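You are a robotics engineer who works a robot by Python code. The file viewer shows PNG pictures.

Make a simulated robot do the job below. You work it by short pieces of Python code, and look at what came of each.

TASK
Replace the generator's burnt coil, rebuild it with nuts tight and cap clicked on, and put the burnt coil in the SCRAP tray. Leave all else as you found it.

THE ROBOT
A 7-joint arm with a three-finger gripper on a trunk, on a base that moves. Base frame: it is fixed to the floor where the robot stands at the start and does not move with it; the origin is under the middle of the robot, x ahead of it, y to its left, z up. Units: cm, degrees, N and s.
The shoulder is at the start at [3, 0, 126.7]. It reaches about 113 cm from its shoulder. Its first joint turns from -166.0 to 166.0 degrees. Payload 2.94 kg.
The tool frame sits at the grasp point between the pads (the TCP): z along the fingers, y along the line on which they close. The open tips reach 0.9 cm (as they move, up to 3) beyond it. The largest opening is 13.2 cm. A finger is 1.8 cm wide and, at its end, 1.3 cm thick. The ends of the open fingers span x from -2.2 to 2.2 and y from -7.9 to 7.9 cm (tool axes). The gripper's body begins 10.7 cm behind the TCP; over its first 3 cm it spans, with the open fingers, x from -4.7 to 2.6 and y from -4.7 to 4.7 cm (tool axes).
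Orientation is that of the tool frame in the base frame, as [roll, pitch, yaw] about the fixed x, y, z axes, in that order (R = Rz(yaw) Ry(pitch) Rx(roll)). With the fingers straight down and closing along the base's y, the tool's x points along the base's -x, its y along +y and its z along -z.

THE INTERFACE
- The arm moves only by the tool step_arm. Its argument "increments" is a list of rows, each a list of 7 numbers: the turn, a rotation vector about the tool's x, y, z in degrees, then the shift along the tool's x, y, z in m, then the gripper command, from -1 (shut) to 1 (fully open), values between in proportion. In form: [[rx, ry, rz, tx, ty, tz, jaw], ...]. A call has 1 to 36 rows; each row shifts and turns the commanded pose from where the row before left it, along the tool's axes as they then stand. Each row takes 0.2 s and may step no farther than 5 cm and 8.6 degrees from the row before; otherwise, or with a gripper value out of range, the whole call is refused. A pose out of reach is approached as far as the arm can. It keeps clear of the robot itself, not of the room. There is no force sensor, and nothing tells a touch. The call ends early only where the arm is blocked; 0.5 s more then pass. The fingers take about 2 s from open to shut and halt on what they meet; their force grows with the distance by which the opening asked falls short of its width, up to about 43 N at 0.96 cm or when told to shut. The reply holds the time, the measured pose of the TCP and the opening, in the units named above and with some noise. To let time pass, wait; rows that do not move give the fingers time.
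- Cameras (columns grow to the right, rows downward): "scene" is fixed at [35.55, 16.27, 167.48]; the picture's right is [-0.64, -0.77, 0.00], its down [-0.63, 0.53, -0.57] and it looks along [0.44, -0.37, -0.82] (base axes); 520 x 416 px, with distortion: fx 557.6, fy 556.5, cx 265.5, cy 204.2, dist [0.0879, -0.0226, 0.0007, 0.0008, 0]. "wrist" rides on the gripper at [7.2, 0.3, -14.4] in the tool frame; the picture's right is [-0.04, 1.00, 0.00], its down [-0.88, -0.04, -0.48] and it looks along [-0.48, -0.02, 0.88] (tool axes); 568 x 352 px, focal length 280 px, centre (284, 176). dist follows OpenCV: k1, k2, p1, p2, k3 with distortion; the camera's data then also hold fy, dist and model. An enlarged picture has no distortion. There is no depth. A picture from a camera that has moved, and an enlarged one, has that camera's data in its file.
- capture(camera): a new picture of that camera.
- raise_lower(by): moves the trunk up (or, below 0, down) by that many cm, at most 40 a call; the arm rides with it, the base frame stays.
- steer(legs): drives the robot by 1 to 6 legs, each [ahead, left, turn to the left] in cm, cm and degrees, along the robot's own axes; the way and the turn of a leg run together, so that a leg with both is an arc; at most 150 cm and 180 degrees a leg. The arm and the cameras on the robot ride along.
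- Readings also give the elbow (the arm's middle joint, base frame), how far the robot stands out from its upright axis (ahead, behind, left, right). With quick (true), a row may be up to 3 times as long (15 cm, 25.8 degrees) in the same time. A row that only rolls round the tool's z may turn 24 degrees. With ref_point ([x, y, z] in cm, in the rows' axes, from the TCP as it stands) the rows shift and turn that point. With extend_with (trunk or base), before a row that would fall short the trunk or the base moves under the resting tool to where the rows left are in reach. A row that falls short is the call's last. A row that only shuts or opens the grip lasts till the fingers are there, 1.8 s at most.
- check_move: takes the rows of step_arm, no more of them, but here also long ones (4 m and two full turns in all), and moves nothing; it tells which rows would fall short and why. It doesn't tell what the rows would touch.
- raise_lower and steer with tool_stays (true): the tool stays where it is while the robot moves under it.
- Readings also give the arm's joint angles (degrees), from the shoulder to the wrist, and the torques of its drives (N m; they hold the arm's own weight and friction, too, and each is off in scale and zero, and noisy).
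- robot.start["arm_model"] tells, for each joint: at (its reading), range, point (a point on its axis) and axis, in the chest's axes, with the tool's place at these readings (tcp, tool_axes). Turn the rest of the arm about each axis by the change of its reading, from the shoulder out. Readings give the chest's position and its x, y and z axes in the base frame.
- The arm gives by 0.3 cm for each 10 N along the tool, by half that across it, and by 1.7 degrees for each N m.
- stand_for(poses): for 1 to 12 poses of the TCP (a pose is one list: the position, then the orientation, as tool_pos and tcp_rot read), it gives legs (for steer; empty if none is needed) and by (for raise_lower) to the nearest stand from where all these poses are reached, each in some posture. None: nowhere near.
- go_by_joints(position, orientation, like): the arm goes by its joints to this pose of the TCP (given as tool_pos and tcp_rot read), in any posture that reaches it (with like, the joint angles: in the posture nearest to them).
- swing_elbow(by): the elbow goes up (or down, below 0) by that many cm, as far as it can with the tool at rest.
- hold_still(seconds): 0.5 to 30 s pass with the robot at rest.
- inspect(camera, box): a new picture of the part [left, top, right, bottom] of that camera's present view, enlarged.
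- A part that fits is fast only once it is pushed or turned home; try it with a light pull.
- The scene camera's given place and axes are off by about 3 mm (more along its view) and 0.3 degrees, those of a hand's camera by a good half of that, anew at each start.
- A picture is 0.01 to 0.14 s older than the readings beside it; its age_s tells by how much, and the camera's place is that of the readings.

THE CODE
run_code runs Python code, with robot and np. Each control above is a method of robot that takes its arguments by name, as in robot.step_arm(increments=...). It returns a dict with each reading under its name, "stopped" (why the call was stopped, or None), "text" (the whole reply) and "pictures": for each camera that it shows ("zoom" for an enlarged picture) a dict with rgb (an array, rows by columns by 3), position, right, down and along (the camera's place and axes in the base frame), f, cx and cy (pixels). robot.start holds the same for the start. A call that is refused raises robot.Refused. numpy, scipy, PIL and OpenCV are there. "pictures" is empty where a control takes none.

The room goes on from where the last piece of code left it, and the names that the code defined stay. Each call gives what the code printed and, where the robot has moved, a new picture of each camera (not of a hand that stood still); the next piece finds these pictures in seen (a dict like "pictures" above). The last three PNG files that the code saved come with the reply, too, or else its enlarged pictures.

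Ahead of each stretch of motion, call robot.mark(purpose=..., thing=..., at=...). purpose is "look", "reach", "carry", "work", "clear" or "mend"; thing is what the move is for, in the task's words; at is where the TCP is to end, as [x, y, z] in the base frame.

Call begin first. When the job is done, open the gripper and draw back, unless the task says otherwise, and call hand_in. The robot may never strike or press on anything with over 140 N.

Request:
begin()

```text
The code runs in /workdir/runs/start0.
clock: 0.0
tool_pos: [28.97, -43.9, 104.27]
tcp_rot: [-179.9, -0.1, 180.0]
gripper_width: 13.18
joint angles: [59.7, 13.6, 27.8, 103.0, 0.0, 35.6, -59.7]
joint torques: [2.06, -21.25, -19.31, -10.17, 0.05, 0.89, 0.23]
elbow: [14.41, -20.13, 162.42]
trunk travel left (down, up): [-33.0, 21.0]
robot x, y, heading: [0.06, -0.1, -0.0]
stands out: [35.1, 27.0, 27.0, 52.8]
chest position: [0.4, -0.32, 126.5]
chest axes: [[1.0, 0.0, -0.0025], [0.0, 1.0, 0.0024], [0.0025, -0.0024, 1.0]]
at 0 s; pictures: scene, wrist
```

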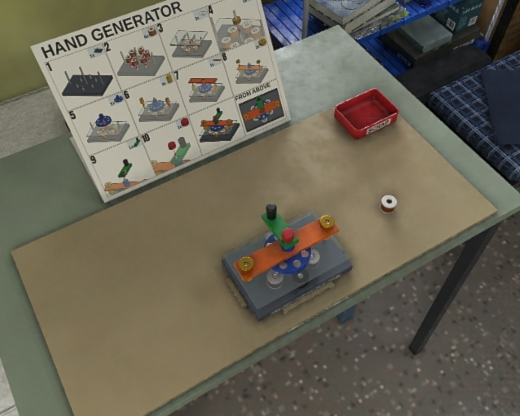

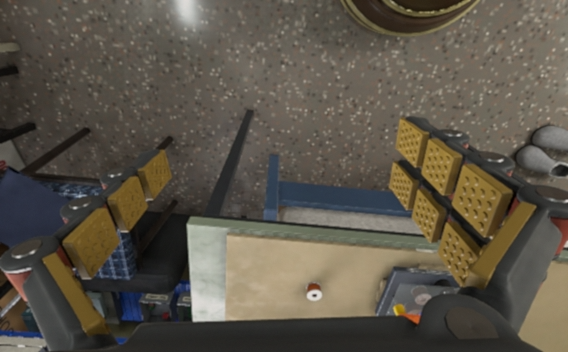

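```python
from PIL import Image
print(robot.start.keys())
print(robot.start['arm_model'])
def save(p,name):
    Image.fromarray(np.asarray(p['rgb']).astype(np.uint8)).save(name)
r=robot.inspect(camera='scene',box=[25,0,165,112]); save(r['pictures']['zoom'],'a.png'); print(r['pictures']['zoom']['rgb'].shape)
r=robot.inspect(camera='scene',box=[155,0,295,112]); save(r['pictures']['zoom'],'b.png')
r=robot.inspect(camera='scene',box=[215,195,365,325]); save(r['pictures']['zoom'],'c.png')
print({k:v for k,v in r['pictures']['zoom'].items() if k!='rgb'})
```

```text
dict_keys(['stopped', 'text', 'clock', 'tool_pos', 'tcp_rot', 'gripper_width', 'joint angles', 'joint torques', 'elbow', 'trunk travel left (down, up)', 'robot x, y, heading', 'stands out', 'chest position', 'chest axes', 'pictures', 'arm_model'])
{'at': [59.68, 13.57, 27.77, 102.97, 0.04, 35.57, -59.72], 'range': [[-164.0, 164.0], [-84.0, 118.0], [-26.0, 95.0], [2.0, 147.0], [-164.0, 164.0], [-115.0, 115.0], [-172.0, 172.0]], 'point': [[2.73, 0.26, -17.69], [2.69, 0.31, 0.11], [5.28, -4.17, 21.87], [14.28, -19.58, 35.97], [19.9, -29.16, 27.7], [28.22, -43.35, 4.96], [28.25, -43.38, -2.04]], 'axis': [[0.0025, -0.0024, -1.0], [0.8632, 0.5049, 0.0009], [0.8632, 0.5049, 0.0009], [0.8632, 0.5049, 0.0009], [0.2965, -0.5055, -0.8103], [0.8635, 0.5044, 0.0014], [0.0039, -0.004, -1.0]], 'slides': [False, False, False, False, False, False, False], 'tcp': [28.32, -43.46, -21.84], 'tool_axes': [[-1.0, -0.0001, -0.0039], [-0.0001, 1.0, -0.004], [0.0039, -0.004, -1.0]]}
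(417, 520, 3)
{'position': array([ 35.55,  16.27, 167.48]), 'right': array([-0.6438, -0.7652,  0.    ]), 'down': array([-0.6269,  0.5275, -0.5733]), 'along': array([ 0.4387, -0.3691, -0.8193]), 'f': 1793.6, 'cx': 181.6, 'cy': 29.7, 'age_s': 0.041}
at 0 s; pictures: a.png, b.png, c.png
```

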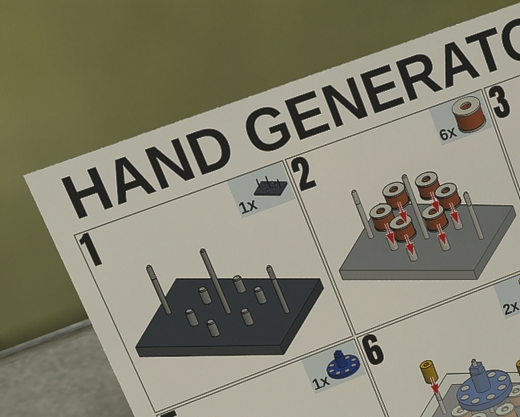

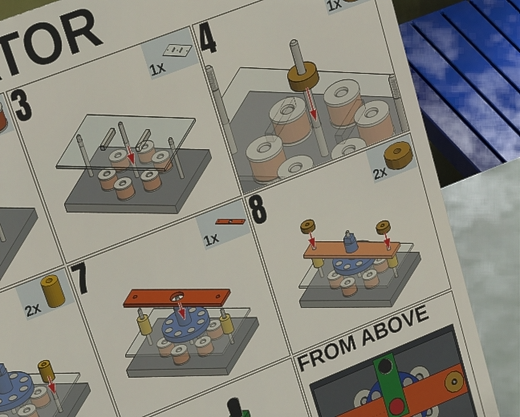

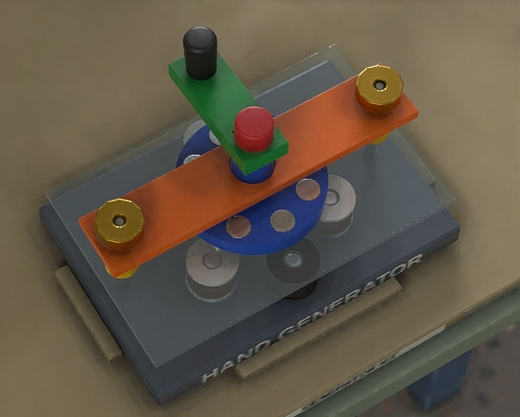

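```python
def zoom(box,name,cam='scene',up=1):
    r=robot.inspect(camera=cam,box=box); p=r['pictures']['zoom']
    im=Image.fromarray(np.asarray(p['rgb']).astype(np.uint8))
    if up!=1: im=im.resize((int(im.width*up),int(im.height*up)),Image.LANCZOS)
    im.save(name); return p
zoom([160,0,270,75],'a.png',up=2)
zoom([65,80,185,165],'b.png',up=2)
zoom([85,125,205,205],'c.png',up=2)
```

```text
at 0 s; pictures: a.png, b.png, c.png
```

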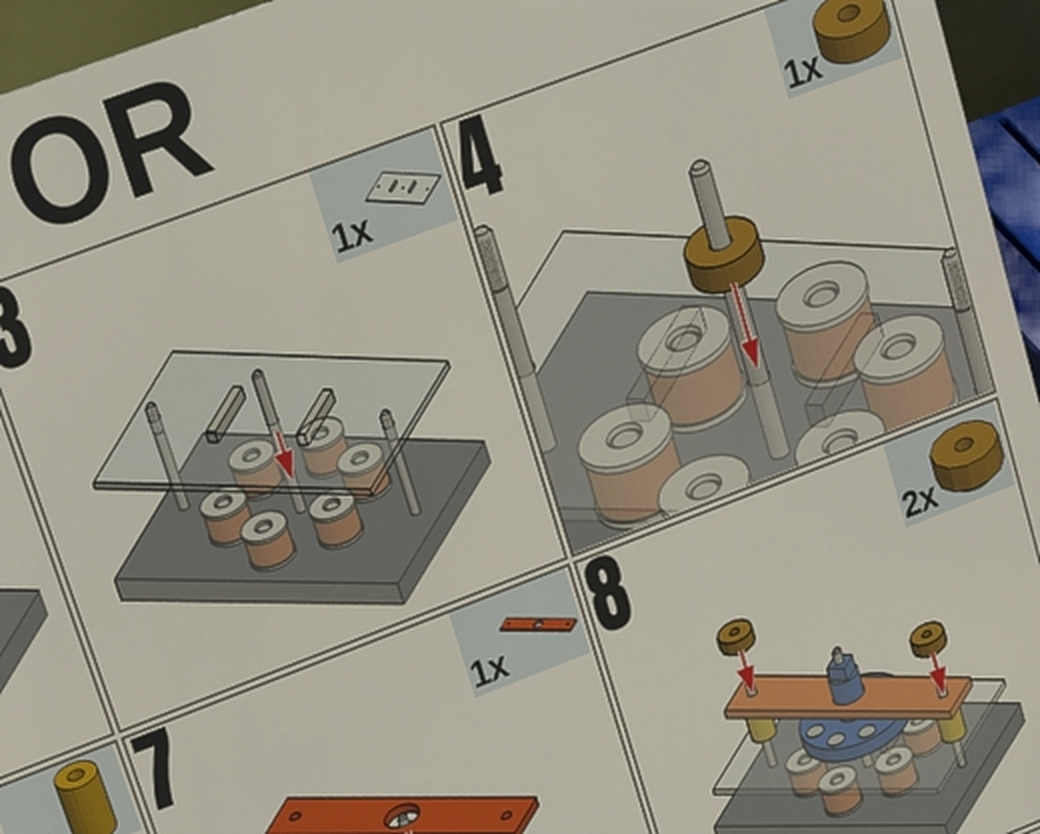

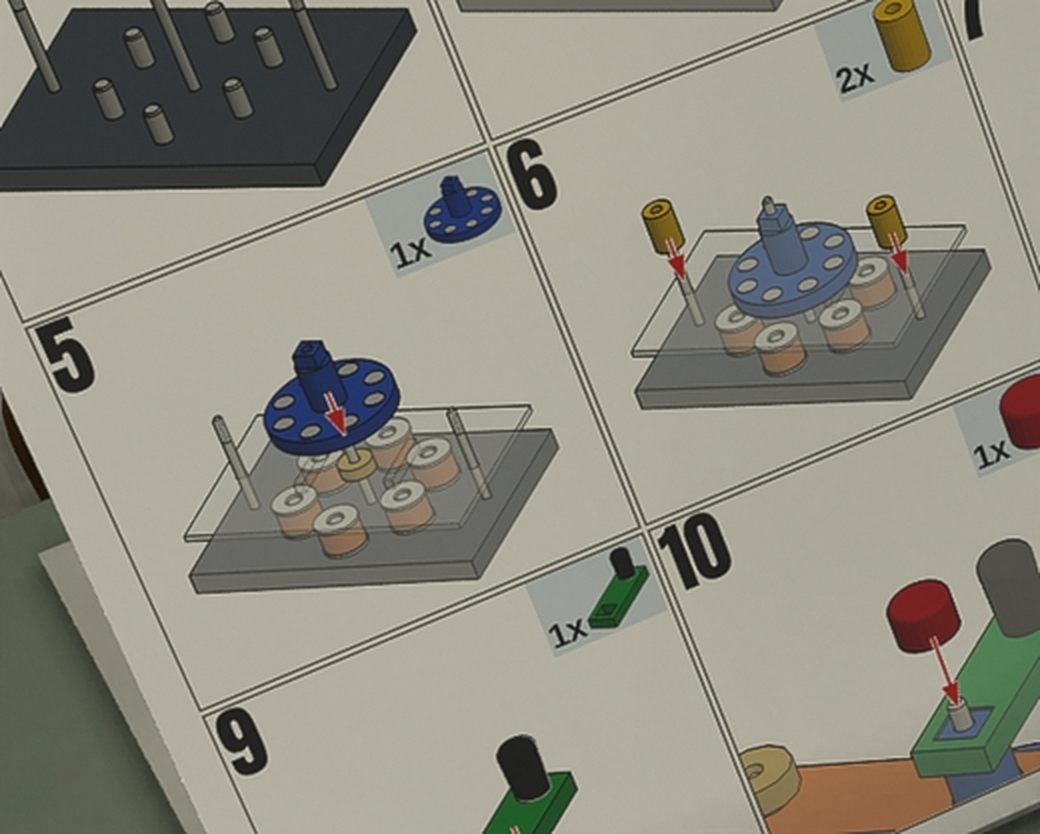

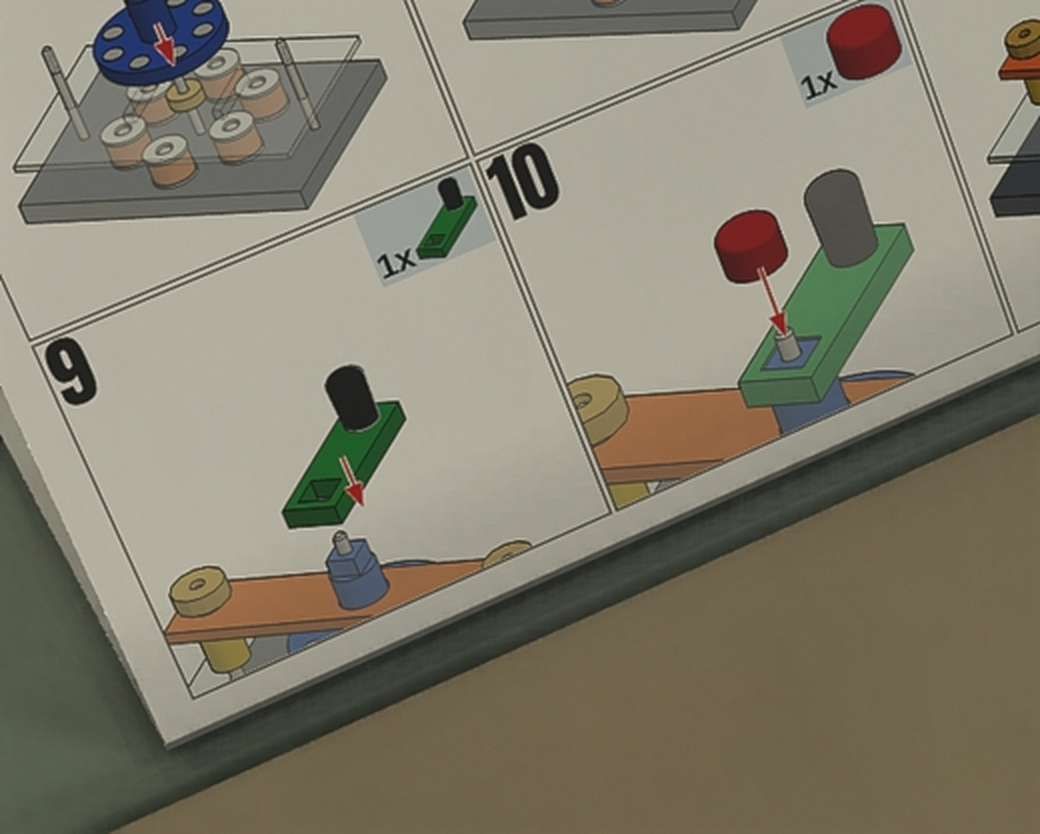

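```python
zoom([170,40,290,155],'a.png',up=2)
zoom([205,0,275,56],'b.png',up=2)
zoom([325,80,425,225],'c.png',up=2)
```

```text
at 0 s; pictures: a.png, b.png, c.png
```

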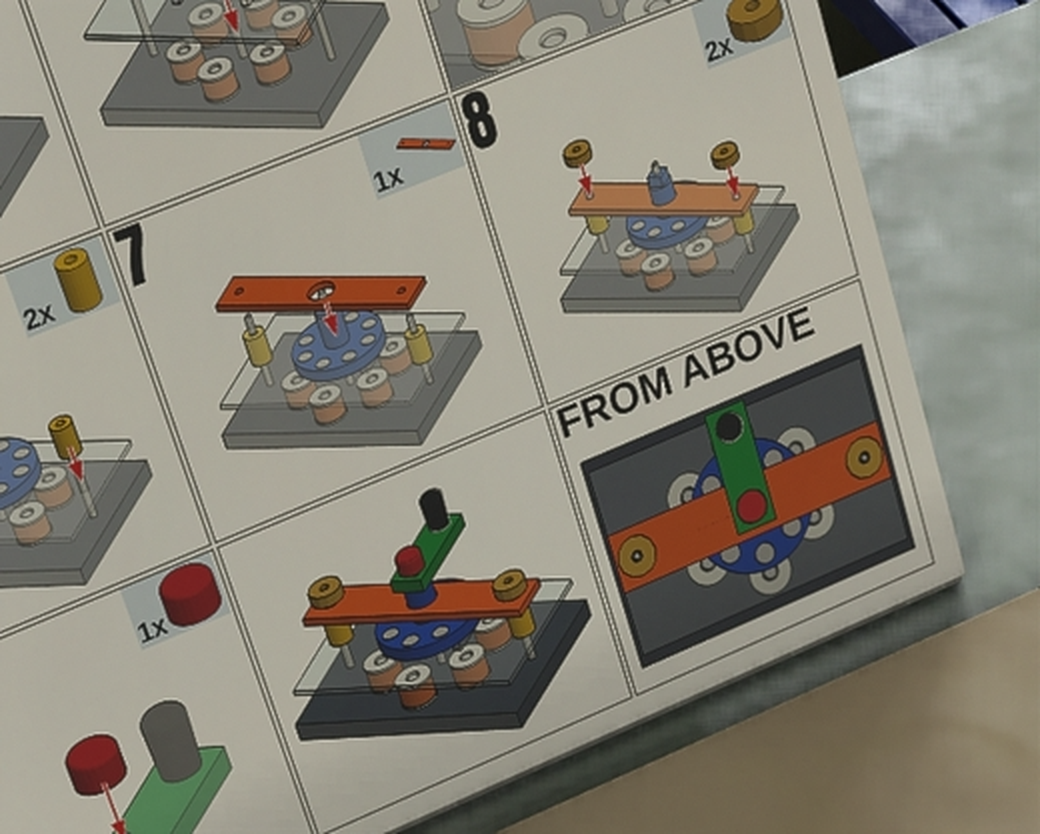

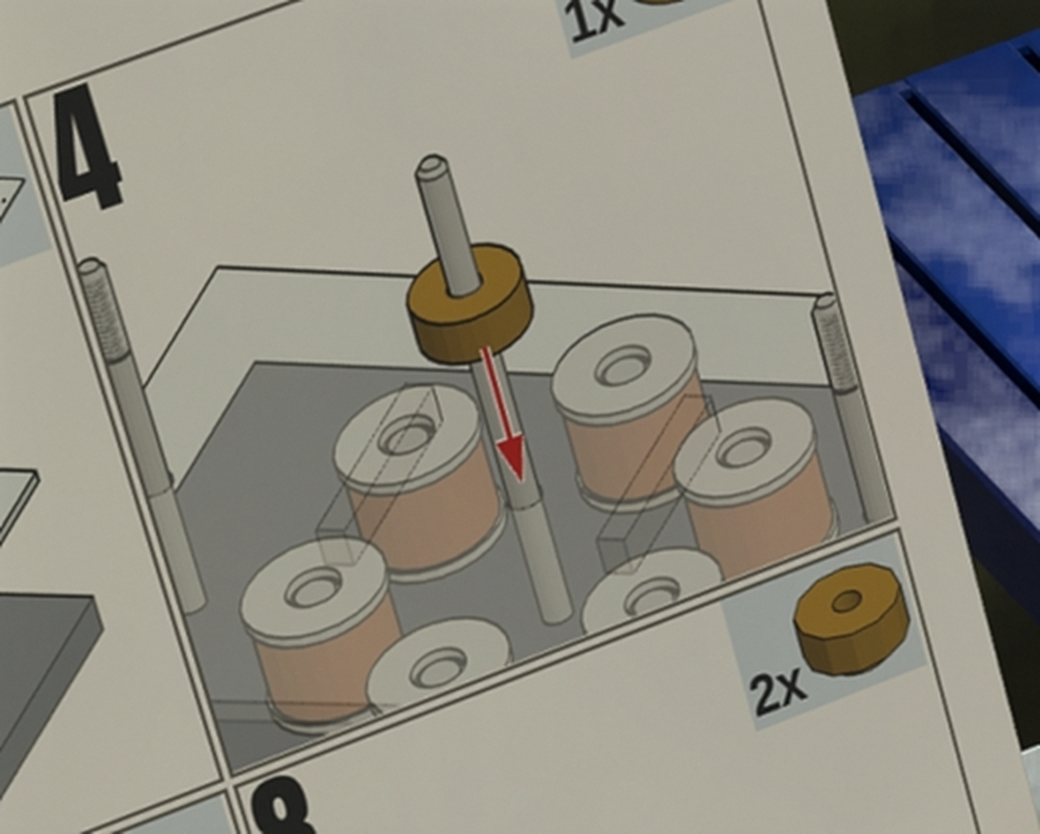

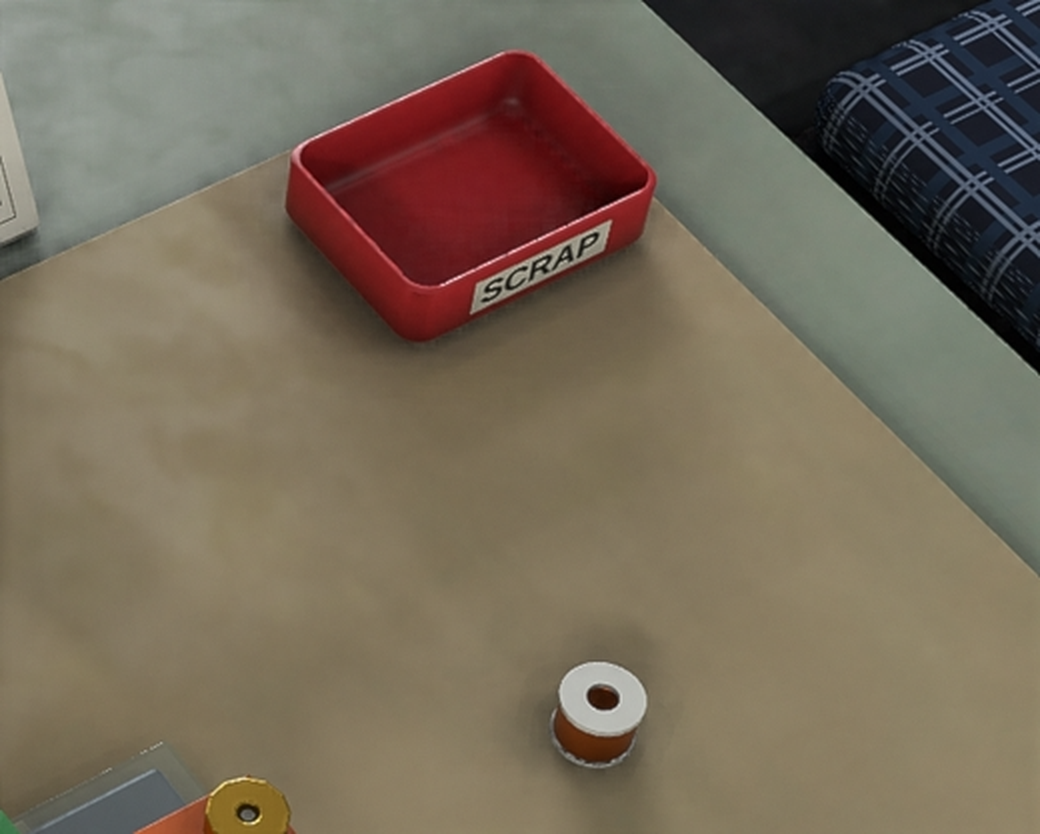

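```python
import cv2
from scipy.spatial.transform import Rotation as Rot
from scipy.optimize import least_squares
np.set_printoptions(precision=3,suppress=True)
def ray(p,u,v):
    d=np.array(p['along'])+np.array(p['right'])*(u-p['cx'])/p['f']+np.array(p['down'])*(v-p['cy'])/p.get('fy',p['f'])
    return np.array(p['position'],float),d/np.linalg.norm(d)
def atz(p,u,v,z):
    o,d=ray(p,u,v); return o+d*(z-o[2])/d[2]
def proj(p,X):
    X=np.asarray(X,float)-np.array(p['position'])
    M=np.linalg.inv(np.array([p['right'],p['down'],p['along']]).T)
    c=X@M.T
    return np.stack([p['cx']+p['f']*c[...,0]/c[...,2],p['cy']+p.get('fy',p['f'])*c[...,1]/c[...,2]],-1)
def tri(obs):
    A=np.zeros((3,3));b=np.zeros(3);rs=[]
    for p,u,v in obs:
        o,d=ray(p,u,v);M=np.eye(3)-np.outer(d,d);A+=M;b+=M@o;rs.append((o,M))
    X=np.linalg.solve(A,b); return X,[round(float(np.linalg.norm(M@(X-o))),3) for o,M in rs]
S1=zoom([230,195,316,264],'a.png',up=2)
S2=zoom([275,205,361,274],'b.png',up=2)
W1=zoom([290,255,460,352],'c.png',cam='wrist',up=2)
print(W1['rgb'].shape,{k:v for k,v in W1.items() if k!='rgb'})
print({k:v for k,v in robot.start['pictures']['wrist'].items() if k!='rgb'})
print({k:v for k,v in robot.start['pictures']['scene'].items() if k!='rgb'})
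```

```text
(352, 568, 3) {'position': array([ 21.76, -43.74, 118.65]), 'right': array([0.044, 0.999, 0.001]), 'down': array([ 0.879, -0.039,  0.474]), 'along': array([ 0.474, -0.02 , -0.88 ]), 'f': 933.7, 'cx': -20.0, 'cy': -236.0, 'age_s': 0.036}
{'position': array([ 21.76, -43.74, 118.65]), 'right': array([0.044, 0.999, 0.001]), 'down': array([ 0.879, -0.039,  0.474]), 'along': array([ 0.474, -0.02 , -0.88 ]), 'f': 279.5, 'cx': 284.0, 'cy': 176.0, 'age_s': 0.036}
{'position': array([ 35.55,  16.27, 167.48]), 'right': array([-0.644, -0.765,  0.   ]), 'down': array([-0.627,  0.527, -0.573]), 'along': array([ 0.439, -0.369, -0.819]), 'f': 557.6, 'cx': 265.5, 'cy': 204.2, 'fy': 556.5, 'dist': array([ 0.088, -0.023,  0.001,  0.001,  0.   ]), 'model': 'radial', 'age_s': 0.041}
at 0 s; pictures: a.png, b.png, c.png
```

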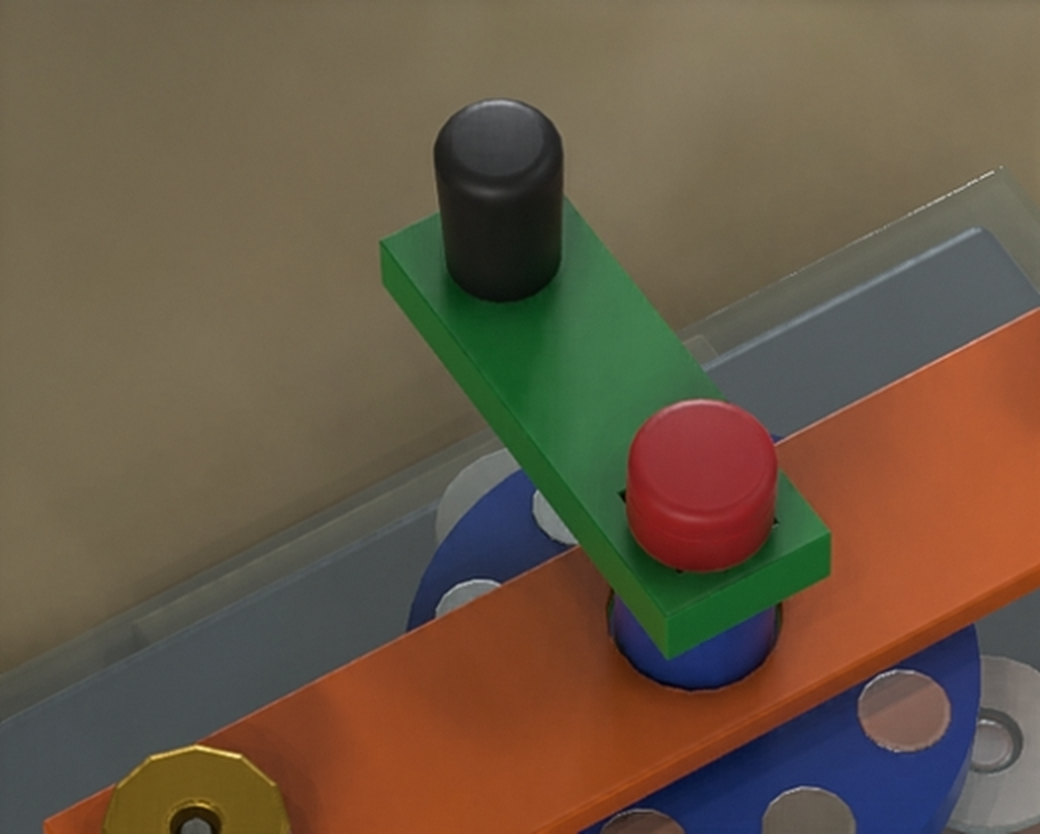

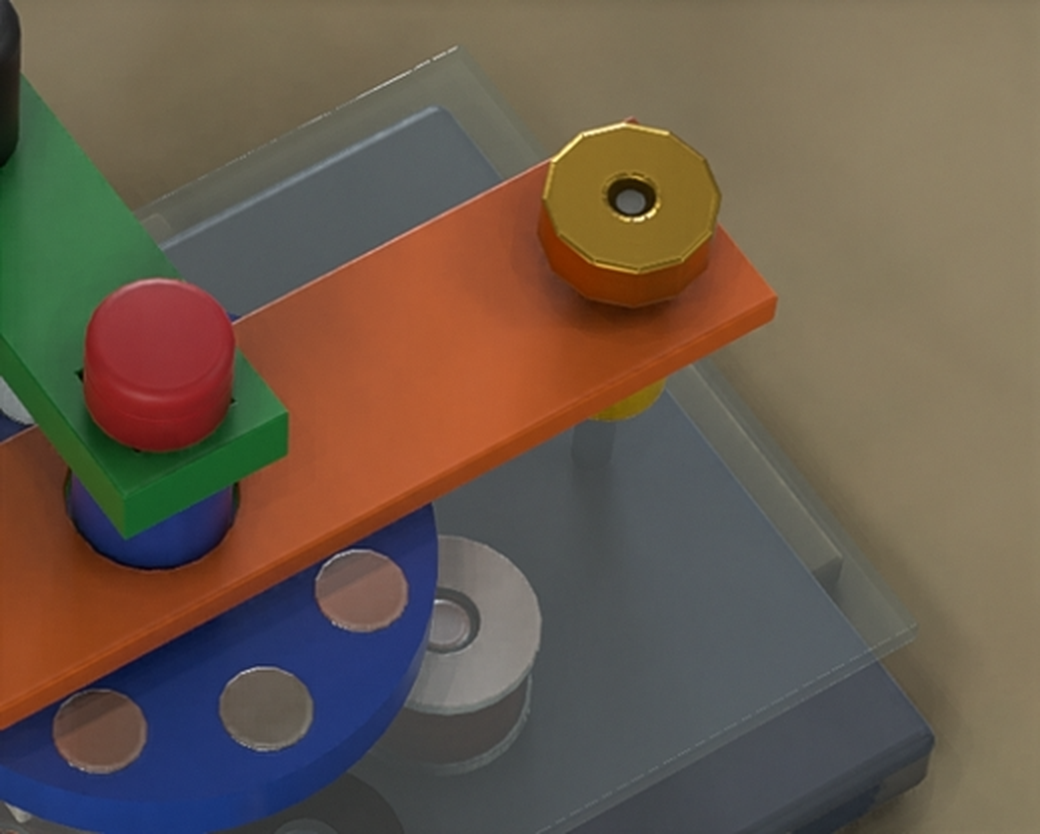

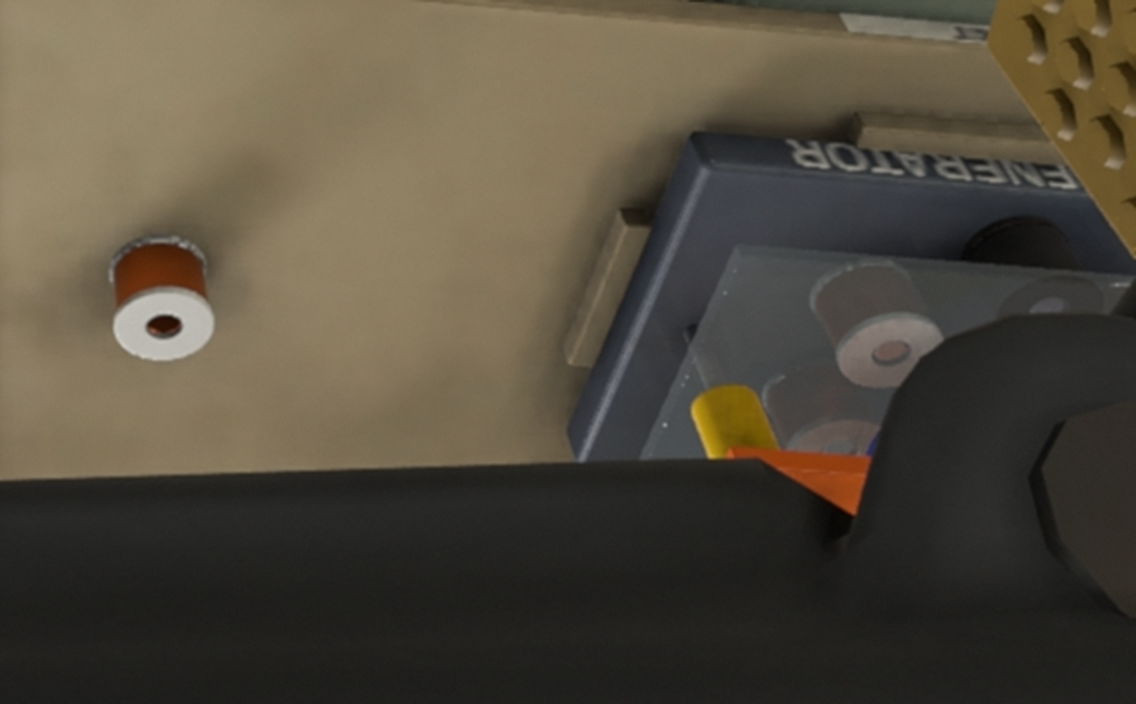

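```python
S3=zoom([345,170,431,239],'a.png',up=2)
S4=zoom([215,245,301,314],'b.png',up=2)
S5=zoom([250,255,336,324],'c.png',up=2)
print('plate corner',tri([(S2,917/2,626/2),(W1,737/2,247/2)]))
print('bridge corner',tri([(S2,777/2,297/2),(W1,728/2,453/2)]))
print('base corner',tri([(S2,932/2,740/2),(W1,708/2,165/2)]))
```

```text
plate corner (array([ 62.255, -25.15 ,  84.614]), [0.03, 0.03])
bridge corner (array([ 66.272, -25.878,  87.659]), [0.028, 0.028])
base corner (array([ 61.586, -25.172,  82.373]), [0.113, 0.113])
at 0 s; pictures: a.png, b.png, c.png
```

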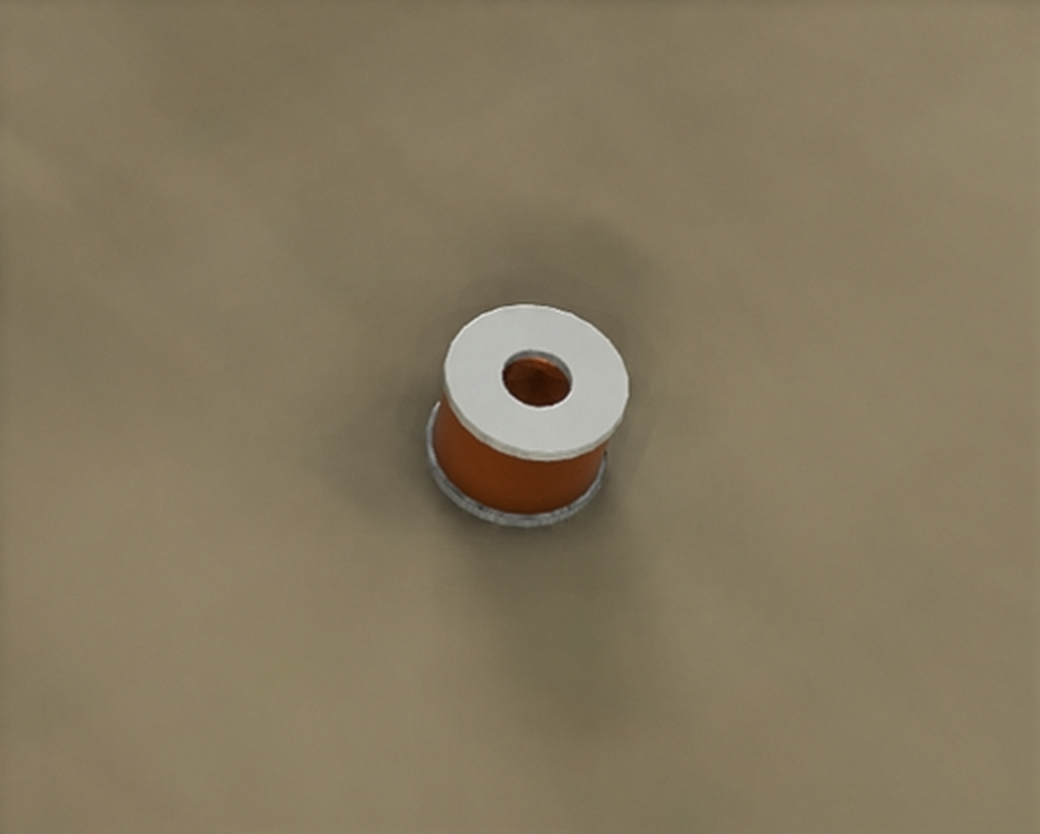

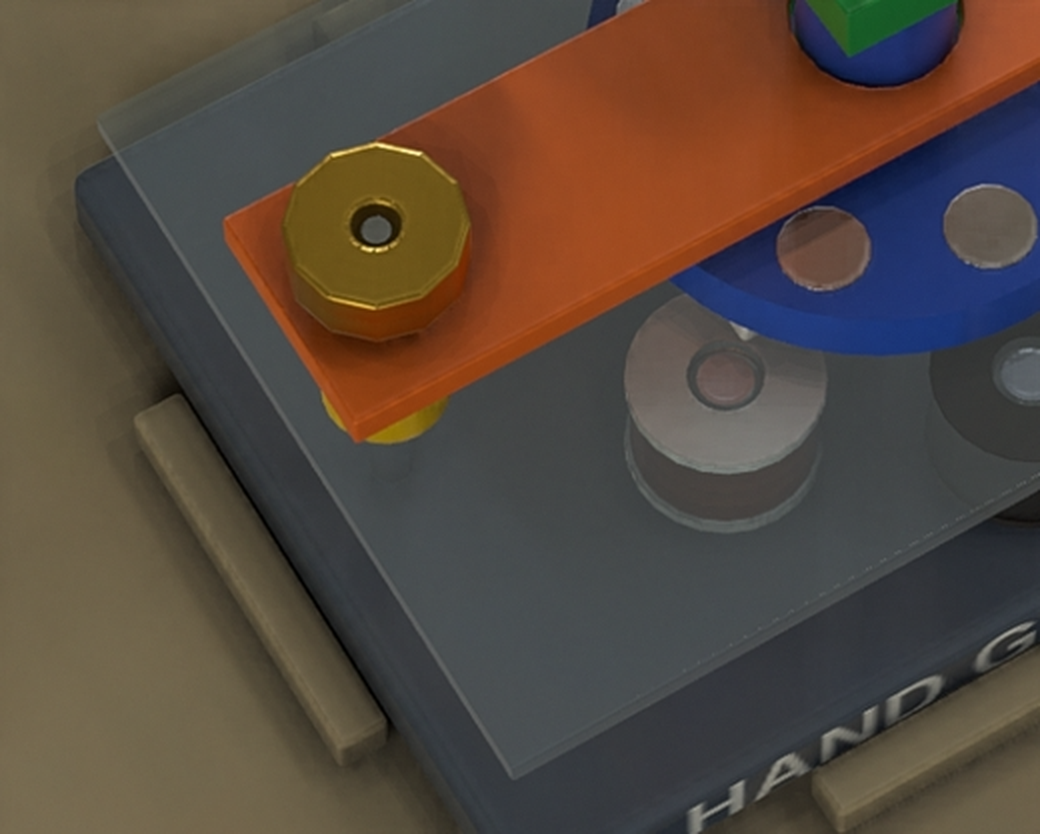

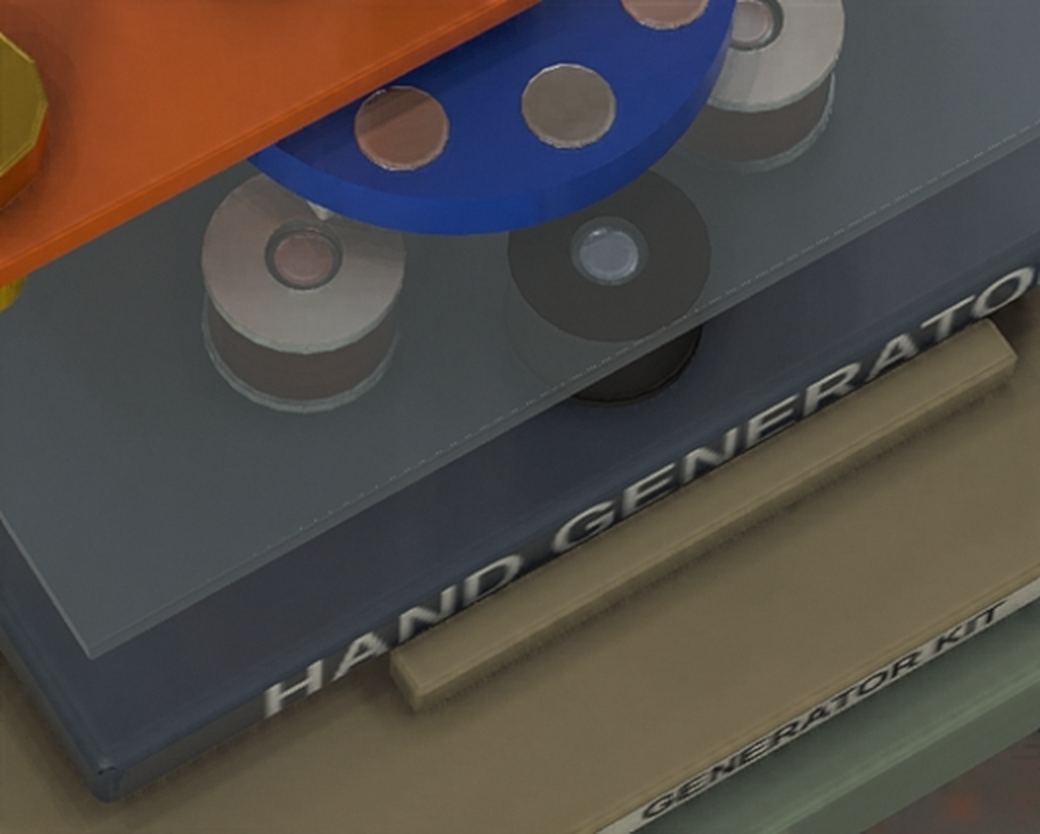

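```python
print('spare top',tri([(S3,537/2,378/2),(W1,164/2,325/2)]))
print('spare bottom',tri([(S3,517/2,448/2),(W1,158/2,272/2)]))
print('coil R top',tri([(S2,445/2,620/2),(W1,891/2,351/2)]))
zb=87.66
for n,p,u,v in [('br RF',S2,777,297),('br RB',S2,632,119),('br LF',S4,357,422),('br LB',S4,224,219)]:
    print(n,atz(p,u/2,v/2,zb))
for z in [88.5,88.8,89,89.3]:
    print(z,atz(S2,632/2,196/2,z),atz(S4,376/2,224/2,z))
print('hole',atz(S2,152/2,494/2,zb))
for z in [90,91,92,93]:
    print(z,'cap',atz(S1,703/2,457/2,z),'knob',atz(S1,499/2,140/2,z+2))
for n,p,u,v in [('pl RF',S2,917,626),('pl RB',S2,457,47),('pl LF',S4,513,768),('pl LB',S4,98,124)]:
    print(n,atz(p,u/2,v/2,84.6))
P0=robot.inspect(camera='scene',box=[0,0,520,416])['pictures']['zoom']
print({k:v for k,v in P0.items() if k!='rgb'})
# rectified top view of the table
def topview(p,z,xr,yr,s):
    xs=np.arange(xr[1],xr[0],-1/s); ys=np.arange(yr[1],yr[0],-1/s)
    X,Y=np.meshgrid(xs,ys,indexing='ij'); uv=proj(p,np.stack([X,Y,np.full_like(X,z)],-1))-0.5
    return cv2.remap(np.asarray(p['rgb']).astype(np.uint8),uv[...,0].astype(np.float32),uv[...,1].astype(np.float32),cv2.INTER_CUBIC)
tv=topview(P0,80.5,(40,120),(-70,40),9).copy()
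for x in range(40,121,10): cv2.line(tv,(0,(120-x)*9),(2000,(120-x)*9),(255,255,0),1); cv2.putText(tv,str(x),(2,(120-x)*9-2),0,0.4,(255,255,0))
for y in range(-70,41,10): cv2.line(tv,((40-y)*9,0),((40-y)*9,2000),(255,255,0),1); cv2.putText(tv,str(y),((40-y)*9+2,12),0,0.4,(255,255,0))
Image.fromarray(tv).save('a.png')
```

```text
spare top (array([ 66.684, -39.865,  82.899]), [0.087, 0.087])
spare bottom (array([ 66.651, -39.853,  81.094]), [0.107, 0.107])
coil R top (array([ 66.69 , -20.23 ,  84.452]), [0.062, 0.062])
br RF [ 66.249 -25.853  87.66 ]
br RB [ 69.73  -26.378  87.66 ]
br LF [69.167 -7.653 87.66 ]
br LB [72.687 -8.193 87.66 ]
88.5 [ 68.43 -25.03  88.5 ] [70.936 -9.434 88.5  ]
88.8 [ 68.305 -24.873  88.8  ] [70.802 -9.336 88.8  ]
89 [ 68.222 -24.769  89.   ] [70.712 -9.271 89.   ]
89.3 [ 68.097 -24.612  89.3  ] [70.578 -9.174 89.3  ]
hole [ 69.481 -17.043  87.66 ]
90 cap [ 70.277 -17.796  90.   ] knob [ 74.992 -18.158  92.   ]
91 cap [ 69.828 -17.357  91.   ] knob [ 74.469 -17.702  93.   ]
92 cap [ 69.38  -16.917  92.   ] knob [ 73.947 -17.246  94.   ]
93 cap [ 68.932 -16.477  93.   ] knob [ 73.424 -16.79   95.   ]
pl RF [ 62.235 -25.133  84.6  ]
pl RB [ 73.657 -26.911  84.6  ]
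pl LF [65.145 -6.945 84.6  ]
pl LB [76.448 -8.713 84.6  ]
{'position': array([ 35.55,  16.27, 167.48]), 'right': array([-0.644, -0.765,  0.   ]), 'down': array([-0.627,  0.527, -0.573]), 'along': array([ 0.439, -0.369, -0.819]), 'f': 564.8, 'cx': 265.5, 'cy': 204.9, 'age_s': 0.041}
at 0 s; pictures: a.png
```

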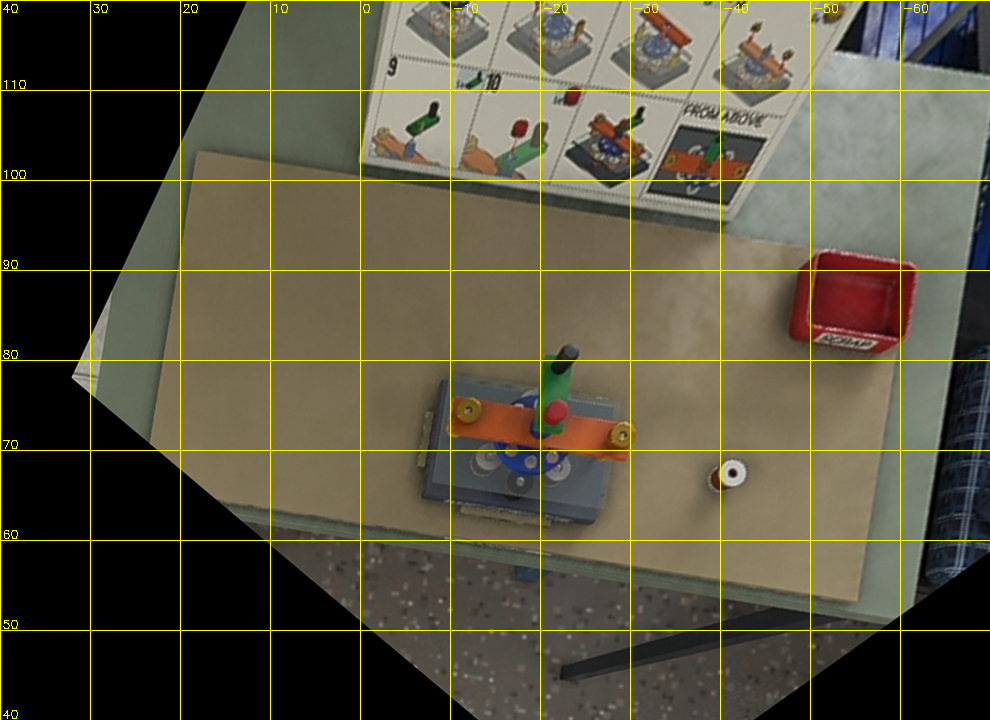

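```python
for i in range(5):
    r=robot.capture(camera='wrist'); print(r.get('tool_pos'),r.get('tcp_rot'),r.get('gripper_width'),r.get('chest position'),r['pictures']['wrist']['position'],r['pictures']['wrist']['along'])
print(r['text'])
print('tray',[atz(S,u,v,z) for S,u,v,z in [(P0,367,113,82)]])
poses=[[69.5,-17,100,180,0,171],[69.5,-17,85,180,0,171],[84,-53,86,180,0,171],[84,-53,95,180,0,171],[66.7,-39.9,84,180,0,171],[72,5,84,180,0,171],[85,0,84,180,0,171]]
print(robot.stand_for(poses=poses))
Z=zoom([370,100,568,330],'a.png',cam='wrist',up=2)
Z=zoom([0,120,200,340],'b.png',cam='wrist',up=2)
```

```text
None None None None [ 21.76 -43.74 118.65] [ 0.474 -0.02  -0.88 ]
None None None None [ 21.76 -43.74 118.65] [ 0.474 -0.02  -0.88 ]
None None None None [ 21.76 -43.74 118.65] [ 0.474 -0.02  -0.88 ]
None None None None [ 21.76 -43.74 118.65] [ 0.474 -0.02  -0.88 ]
None None None None [ 21.76 -43.74 118.65] [ 0.474 -0.02  -0.88 ]
taken
tray [array([ 85.59 , -53.483,  82.   ])]
{'stopped': None, 'text': 'legs: [[22.5, -22.5, 0.0]]\nby: 0.0', 'legs': [[22.5, -22.5, 0.0]], 'by': 0.0, 'pictures': {}}
at 0 s; pictures: scene, wrist, a.png, b.png
```

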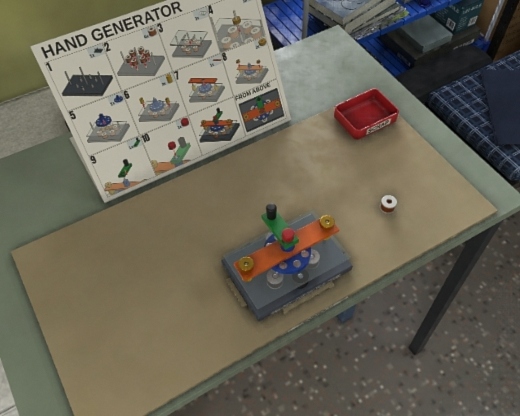

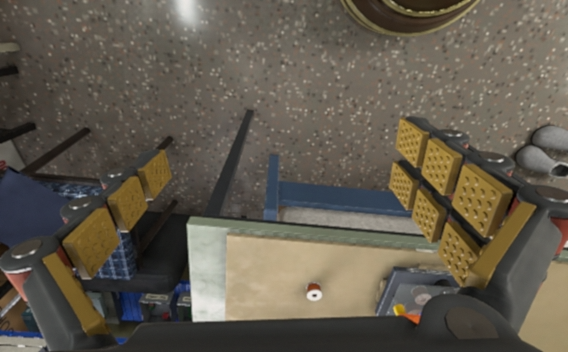

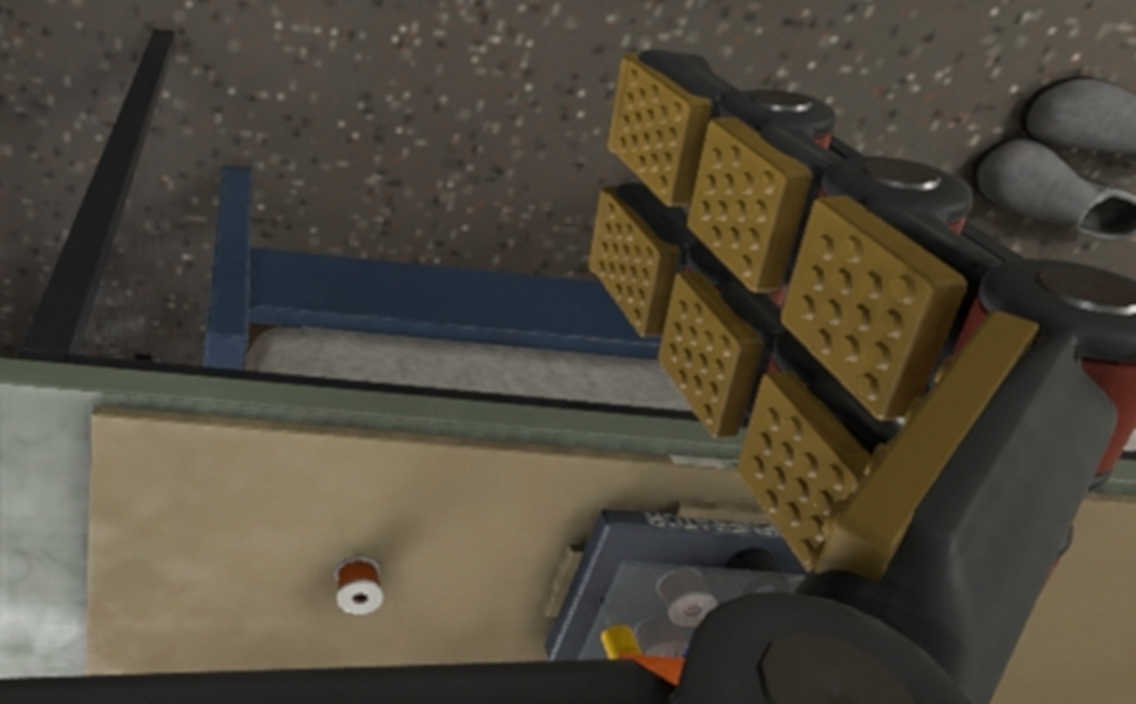

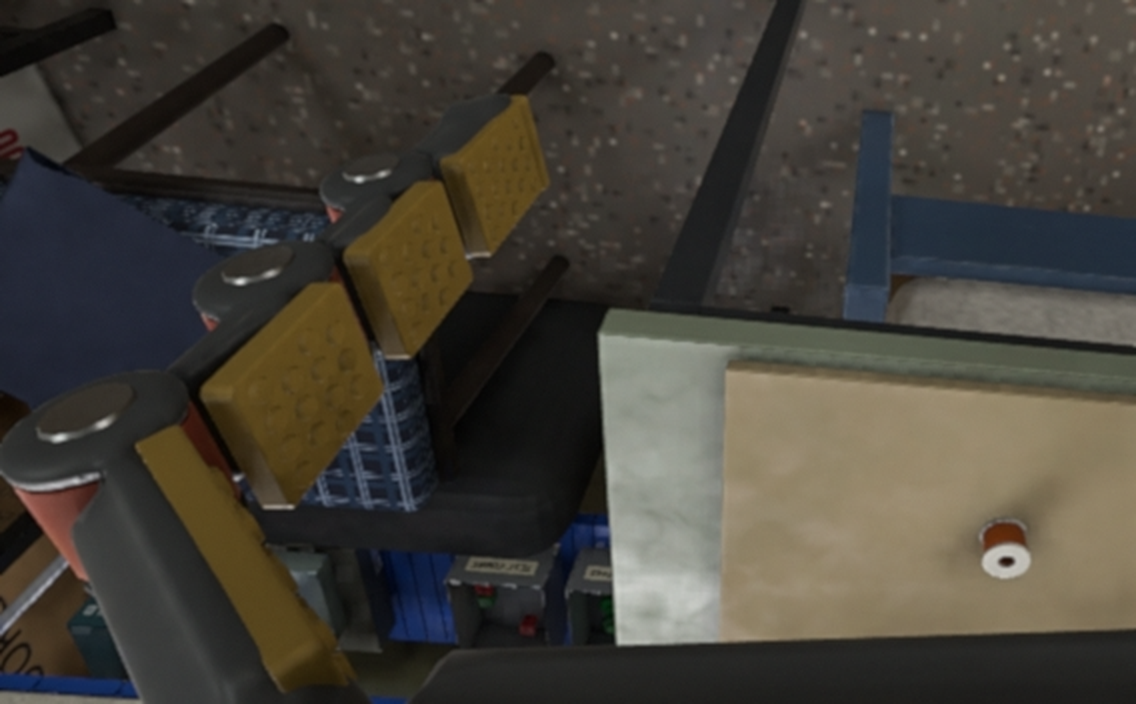

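```python
from scipy.spatial.transform import Slerp
LOG=[]
def RM(rpy): return Rot.from_euler('xyz',rpy,degrees=True).as_matrix()
def Rd(yaw): return RM([180,0,yaw])
def jaw(w): return float(np.clip(w/13.2*2-1,-1,1))
class St: pass
st=St()
def took(r):
    st.r=r; st.p=np.array(r['tool_pos'],float); st.R=RM(r['tcp_rot']); st.w=r['gripper_width']; LOG.append({k:v for k,v in r.items() if k!='pictures'})
    return r
def show(r=None):
    r=r or st.r
    print('t',r['clock'],'pos',np.array(r['tool_pos']),'rot',np.array(r['tcp_rot']),'w',r['gripper_width'],'stop',r['stopped'])
    print('   q',np.array(r['joint angles']),'tau',np.array(r['joint torques']),'chest',np.array(r['chest position']))
robot.mark(purpose='reach',thing='generator',at=[49,-64,104.3])
r=took(robot.steer(legs=[[20,-20,0]])); print(r['text'])
```

```text
clock: 2.5
tool_pos: [48.4, -64.14, 104.14]
tcp_rot: [179.8, -0.2, 179.9]
gripper_width: 13.18
joint angles: [59.6, 13.7, 27.7, 102.8, 0.0, 35.7, -59.6]
joint torques: [2.45, -22.09, -19.67, -9.49, 0.24, 0.88, 0.11]
elbow: [34.33, -40.22, 162.49]
trunk travel left (down, up): [-33.0, 21.0]
robot x, y, heading: [19.44, -19.92, 0.2]
stands out: [35.2, 28.9, 27.0, 52.9]
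chest position: [19.91, -20.42, 126.56]
chest axes: [[1.0, 0.0001, -0.003], [-0.0001, 1.0, 0.003], [0.003, -0.003, 1.0]]
at 3 s; pictures: scene, wrist
```

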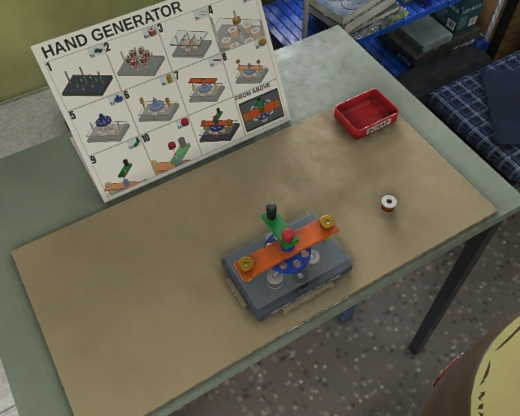

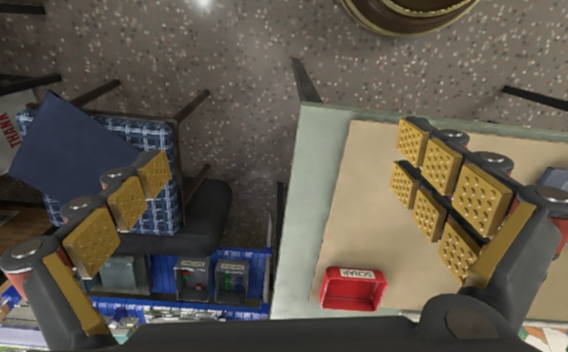

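```python
WT=zoom([300,250,410,320],'a.png',cam='wrist',up=2)
ST=zoom([323,80,409,149],'b.png',up=2)
def camR(p): return np.array([p['right'],p['down'],p['along']]).T
# wrist camera mount in the tool frame
for p,r_ in [(robot.start['pictures']['wrist'],robot.start),(WT,st.r)]:
    R=RM(r_['tcp_rot']); print(R.T@(p['position']-np.array(r_['tool_pos'])),'\n',np.array2string(R.T@camR(p),precision=4))
st.cp=st.p.copy(); st.cR=st.R.copy(); st.cw=13.2
def rows_from(poses):
    rows=[];p=st.cp.copy();R=st.cR.copy()
    for (pn,Rn,w) in poses:
        rv=Rot.from_matrix(R.T@Rn).as_rotvec(degrees=True); t=R.T@(pn-p)/100
        rows.append([*map(float,rv),*map(float,t),jaw(w)]); p=pn;R=Rn
    return rows
def plan(wps,vmax=4.0,rmax=8.0,blend=3.0,acc=1.3):
    """wps: list of dict(p,R,w,v). Rounded corners, eased speed; v = cm per row on the stretch up to that point."""
    P=[st.cp.copy()];Rs=[st.cR.copy()];W=[st.cw];V=[vmax];B=[0]
    for w in wps:
        P.append(np.array(w.get('p',P[-1]),float)); Rs.append(w.get('R',Rs[-1])); W.append(w.get('w',W[-1])); V.append(w.get('v',vmax)); B.append(w.get('b',blend))
    n=len(P); L=[np.linalg.norm(P[i+1]-P[i]) for i in range(n-1)]
    ang=[Rot.from_matrix(Rs[i].T@Rs[i+1]).magnitude()*180/np.pi for i in range(n-1)]
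    us=np.concatenate([np.linspace(i,i+1,300,endpoint=False) for i in range(n-1)]+[[n-1]])
    pos=np.stack([np.interp(us,range(n),[p[k] for p in P]) for k in range(3)],1)
    for i in range(1,n-1):
        b=min(B[i],L[i-1]*0.5,L[i]*0.5)
        if b<1e-3: continue
        u0=i-b/L[i-1];u1=i+b/L[i];A=P[i]+(P[i-1]-P[i])*b/L[i-1];C=P[i]+(P[i+1]-P[i])*b/L[i]
        m=(us>=u0)&(us<=u1); t=np.interp(us[m],[u0,i,u1],[0,.5,1])[:,None]
        pos[m]=(1-t)**2*A+2*t*(1-t)*P[i]+t**2*C
    sl=Slerp(range(n),Rot.from_matrix(np.array(Rs)))
    seg=np.minimum(us[:-1].astype(int),n-2)
    dl=np.linalg.norm(np.diff(pos,axis=0),axis=1); da=np.array(ang)[seg]*np.diff(us)
    ds=np.maximum(np.maximum(dl,da*vmax/rmax),1e-6)
    v=np.array(V[1:])[seg]; v=np.minimum(vmax,v*ds/np.maximum(dl,1e-9))
    vv=np.concatenate([[0.3],np.minimum(v[:-1],v[1:]),[0.15]])
    for i in range(len(ds)): vv[i+1]=min(vv[i+1],np.sqrt(vv[i]**2+2*acc*ds[i]))
    for i in range(len(ds)-1,-1,-1): vv[i]=min(vv[i],np.sqrt(vv[i+1]**2+2*acc*ds[i]))
    T=np.concatenate([[0],np.cumsum(ds/((vv[:-1]+vv[1:])/2))]); N=max(1,int(np.ceil(T[-1])))
    uu=np.interp(np.linspace(0,T[-1],N+1)[1:],T,us); uu[-1]=n-1
    out=[]
    for u in uu:
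        k=min(int(np.ceil(u-1e-9)),n-1)
        out.append((np.array([np.interp(u,us,pos[:,j]) for j in range(3)]),sl(u).as_matrix(),W[k]))
    return out
def run(poses,quiet=False,**kw):
    for i in range(0,len(poses),36):
        ch=poses[i:i+36]; r=took(robot.step_arm(increments=rows_from(ch),**kw))
        st.cp,st.cR,st.cw=ch[-1][0].copy(),ch[-1][1].copy(),ch[-1][2]
        if r['stopped']: print('STOPPED',r['text']); raise RuntimeError('stopped')
    if not quiet:
        show(); print('   meas-cmd',st.p-st.cp,Rot.from_matrix(st.R@st.cR.T).as_rotvec(degrees=True))
    return r
def chk(poses): print(len(poses),robot.check_move(increments=rows_from(poses[:36]))['text'])
pl=plan([dict(p=[69.3,-17,100],R=Rd(171),w=4.0)]); chk(pl)
```

```text
[  7.235   0.135 -14.368] 
 [[-0.0436 -0.8787 -0.4753]
 [ 0.9991 -0.0396 -0.0185]
 [-0.0026 -0.4758  0.8796]]
[  7.141   0.358 -14.494] 
 [[-0.0399 -0.8788 -0.4755]
 [ 0.9993 -0.0347 -0.0199]
 [ 0.001  -0.476   0.8795]]
16 every row is in reach
at 3 s; pictures: scene, wrist, a.png, b.png
```

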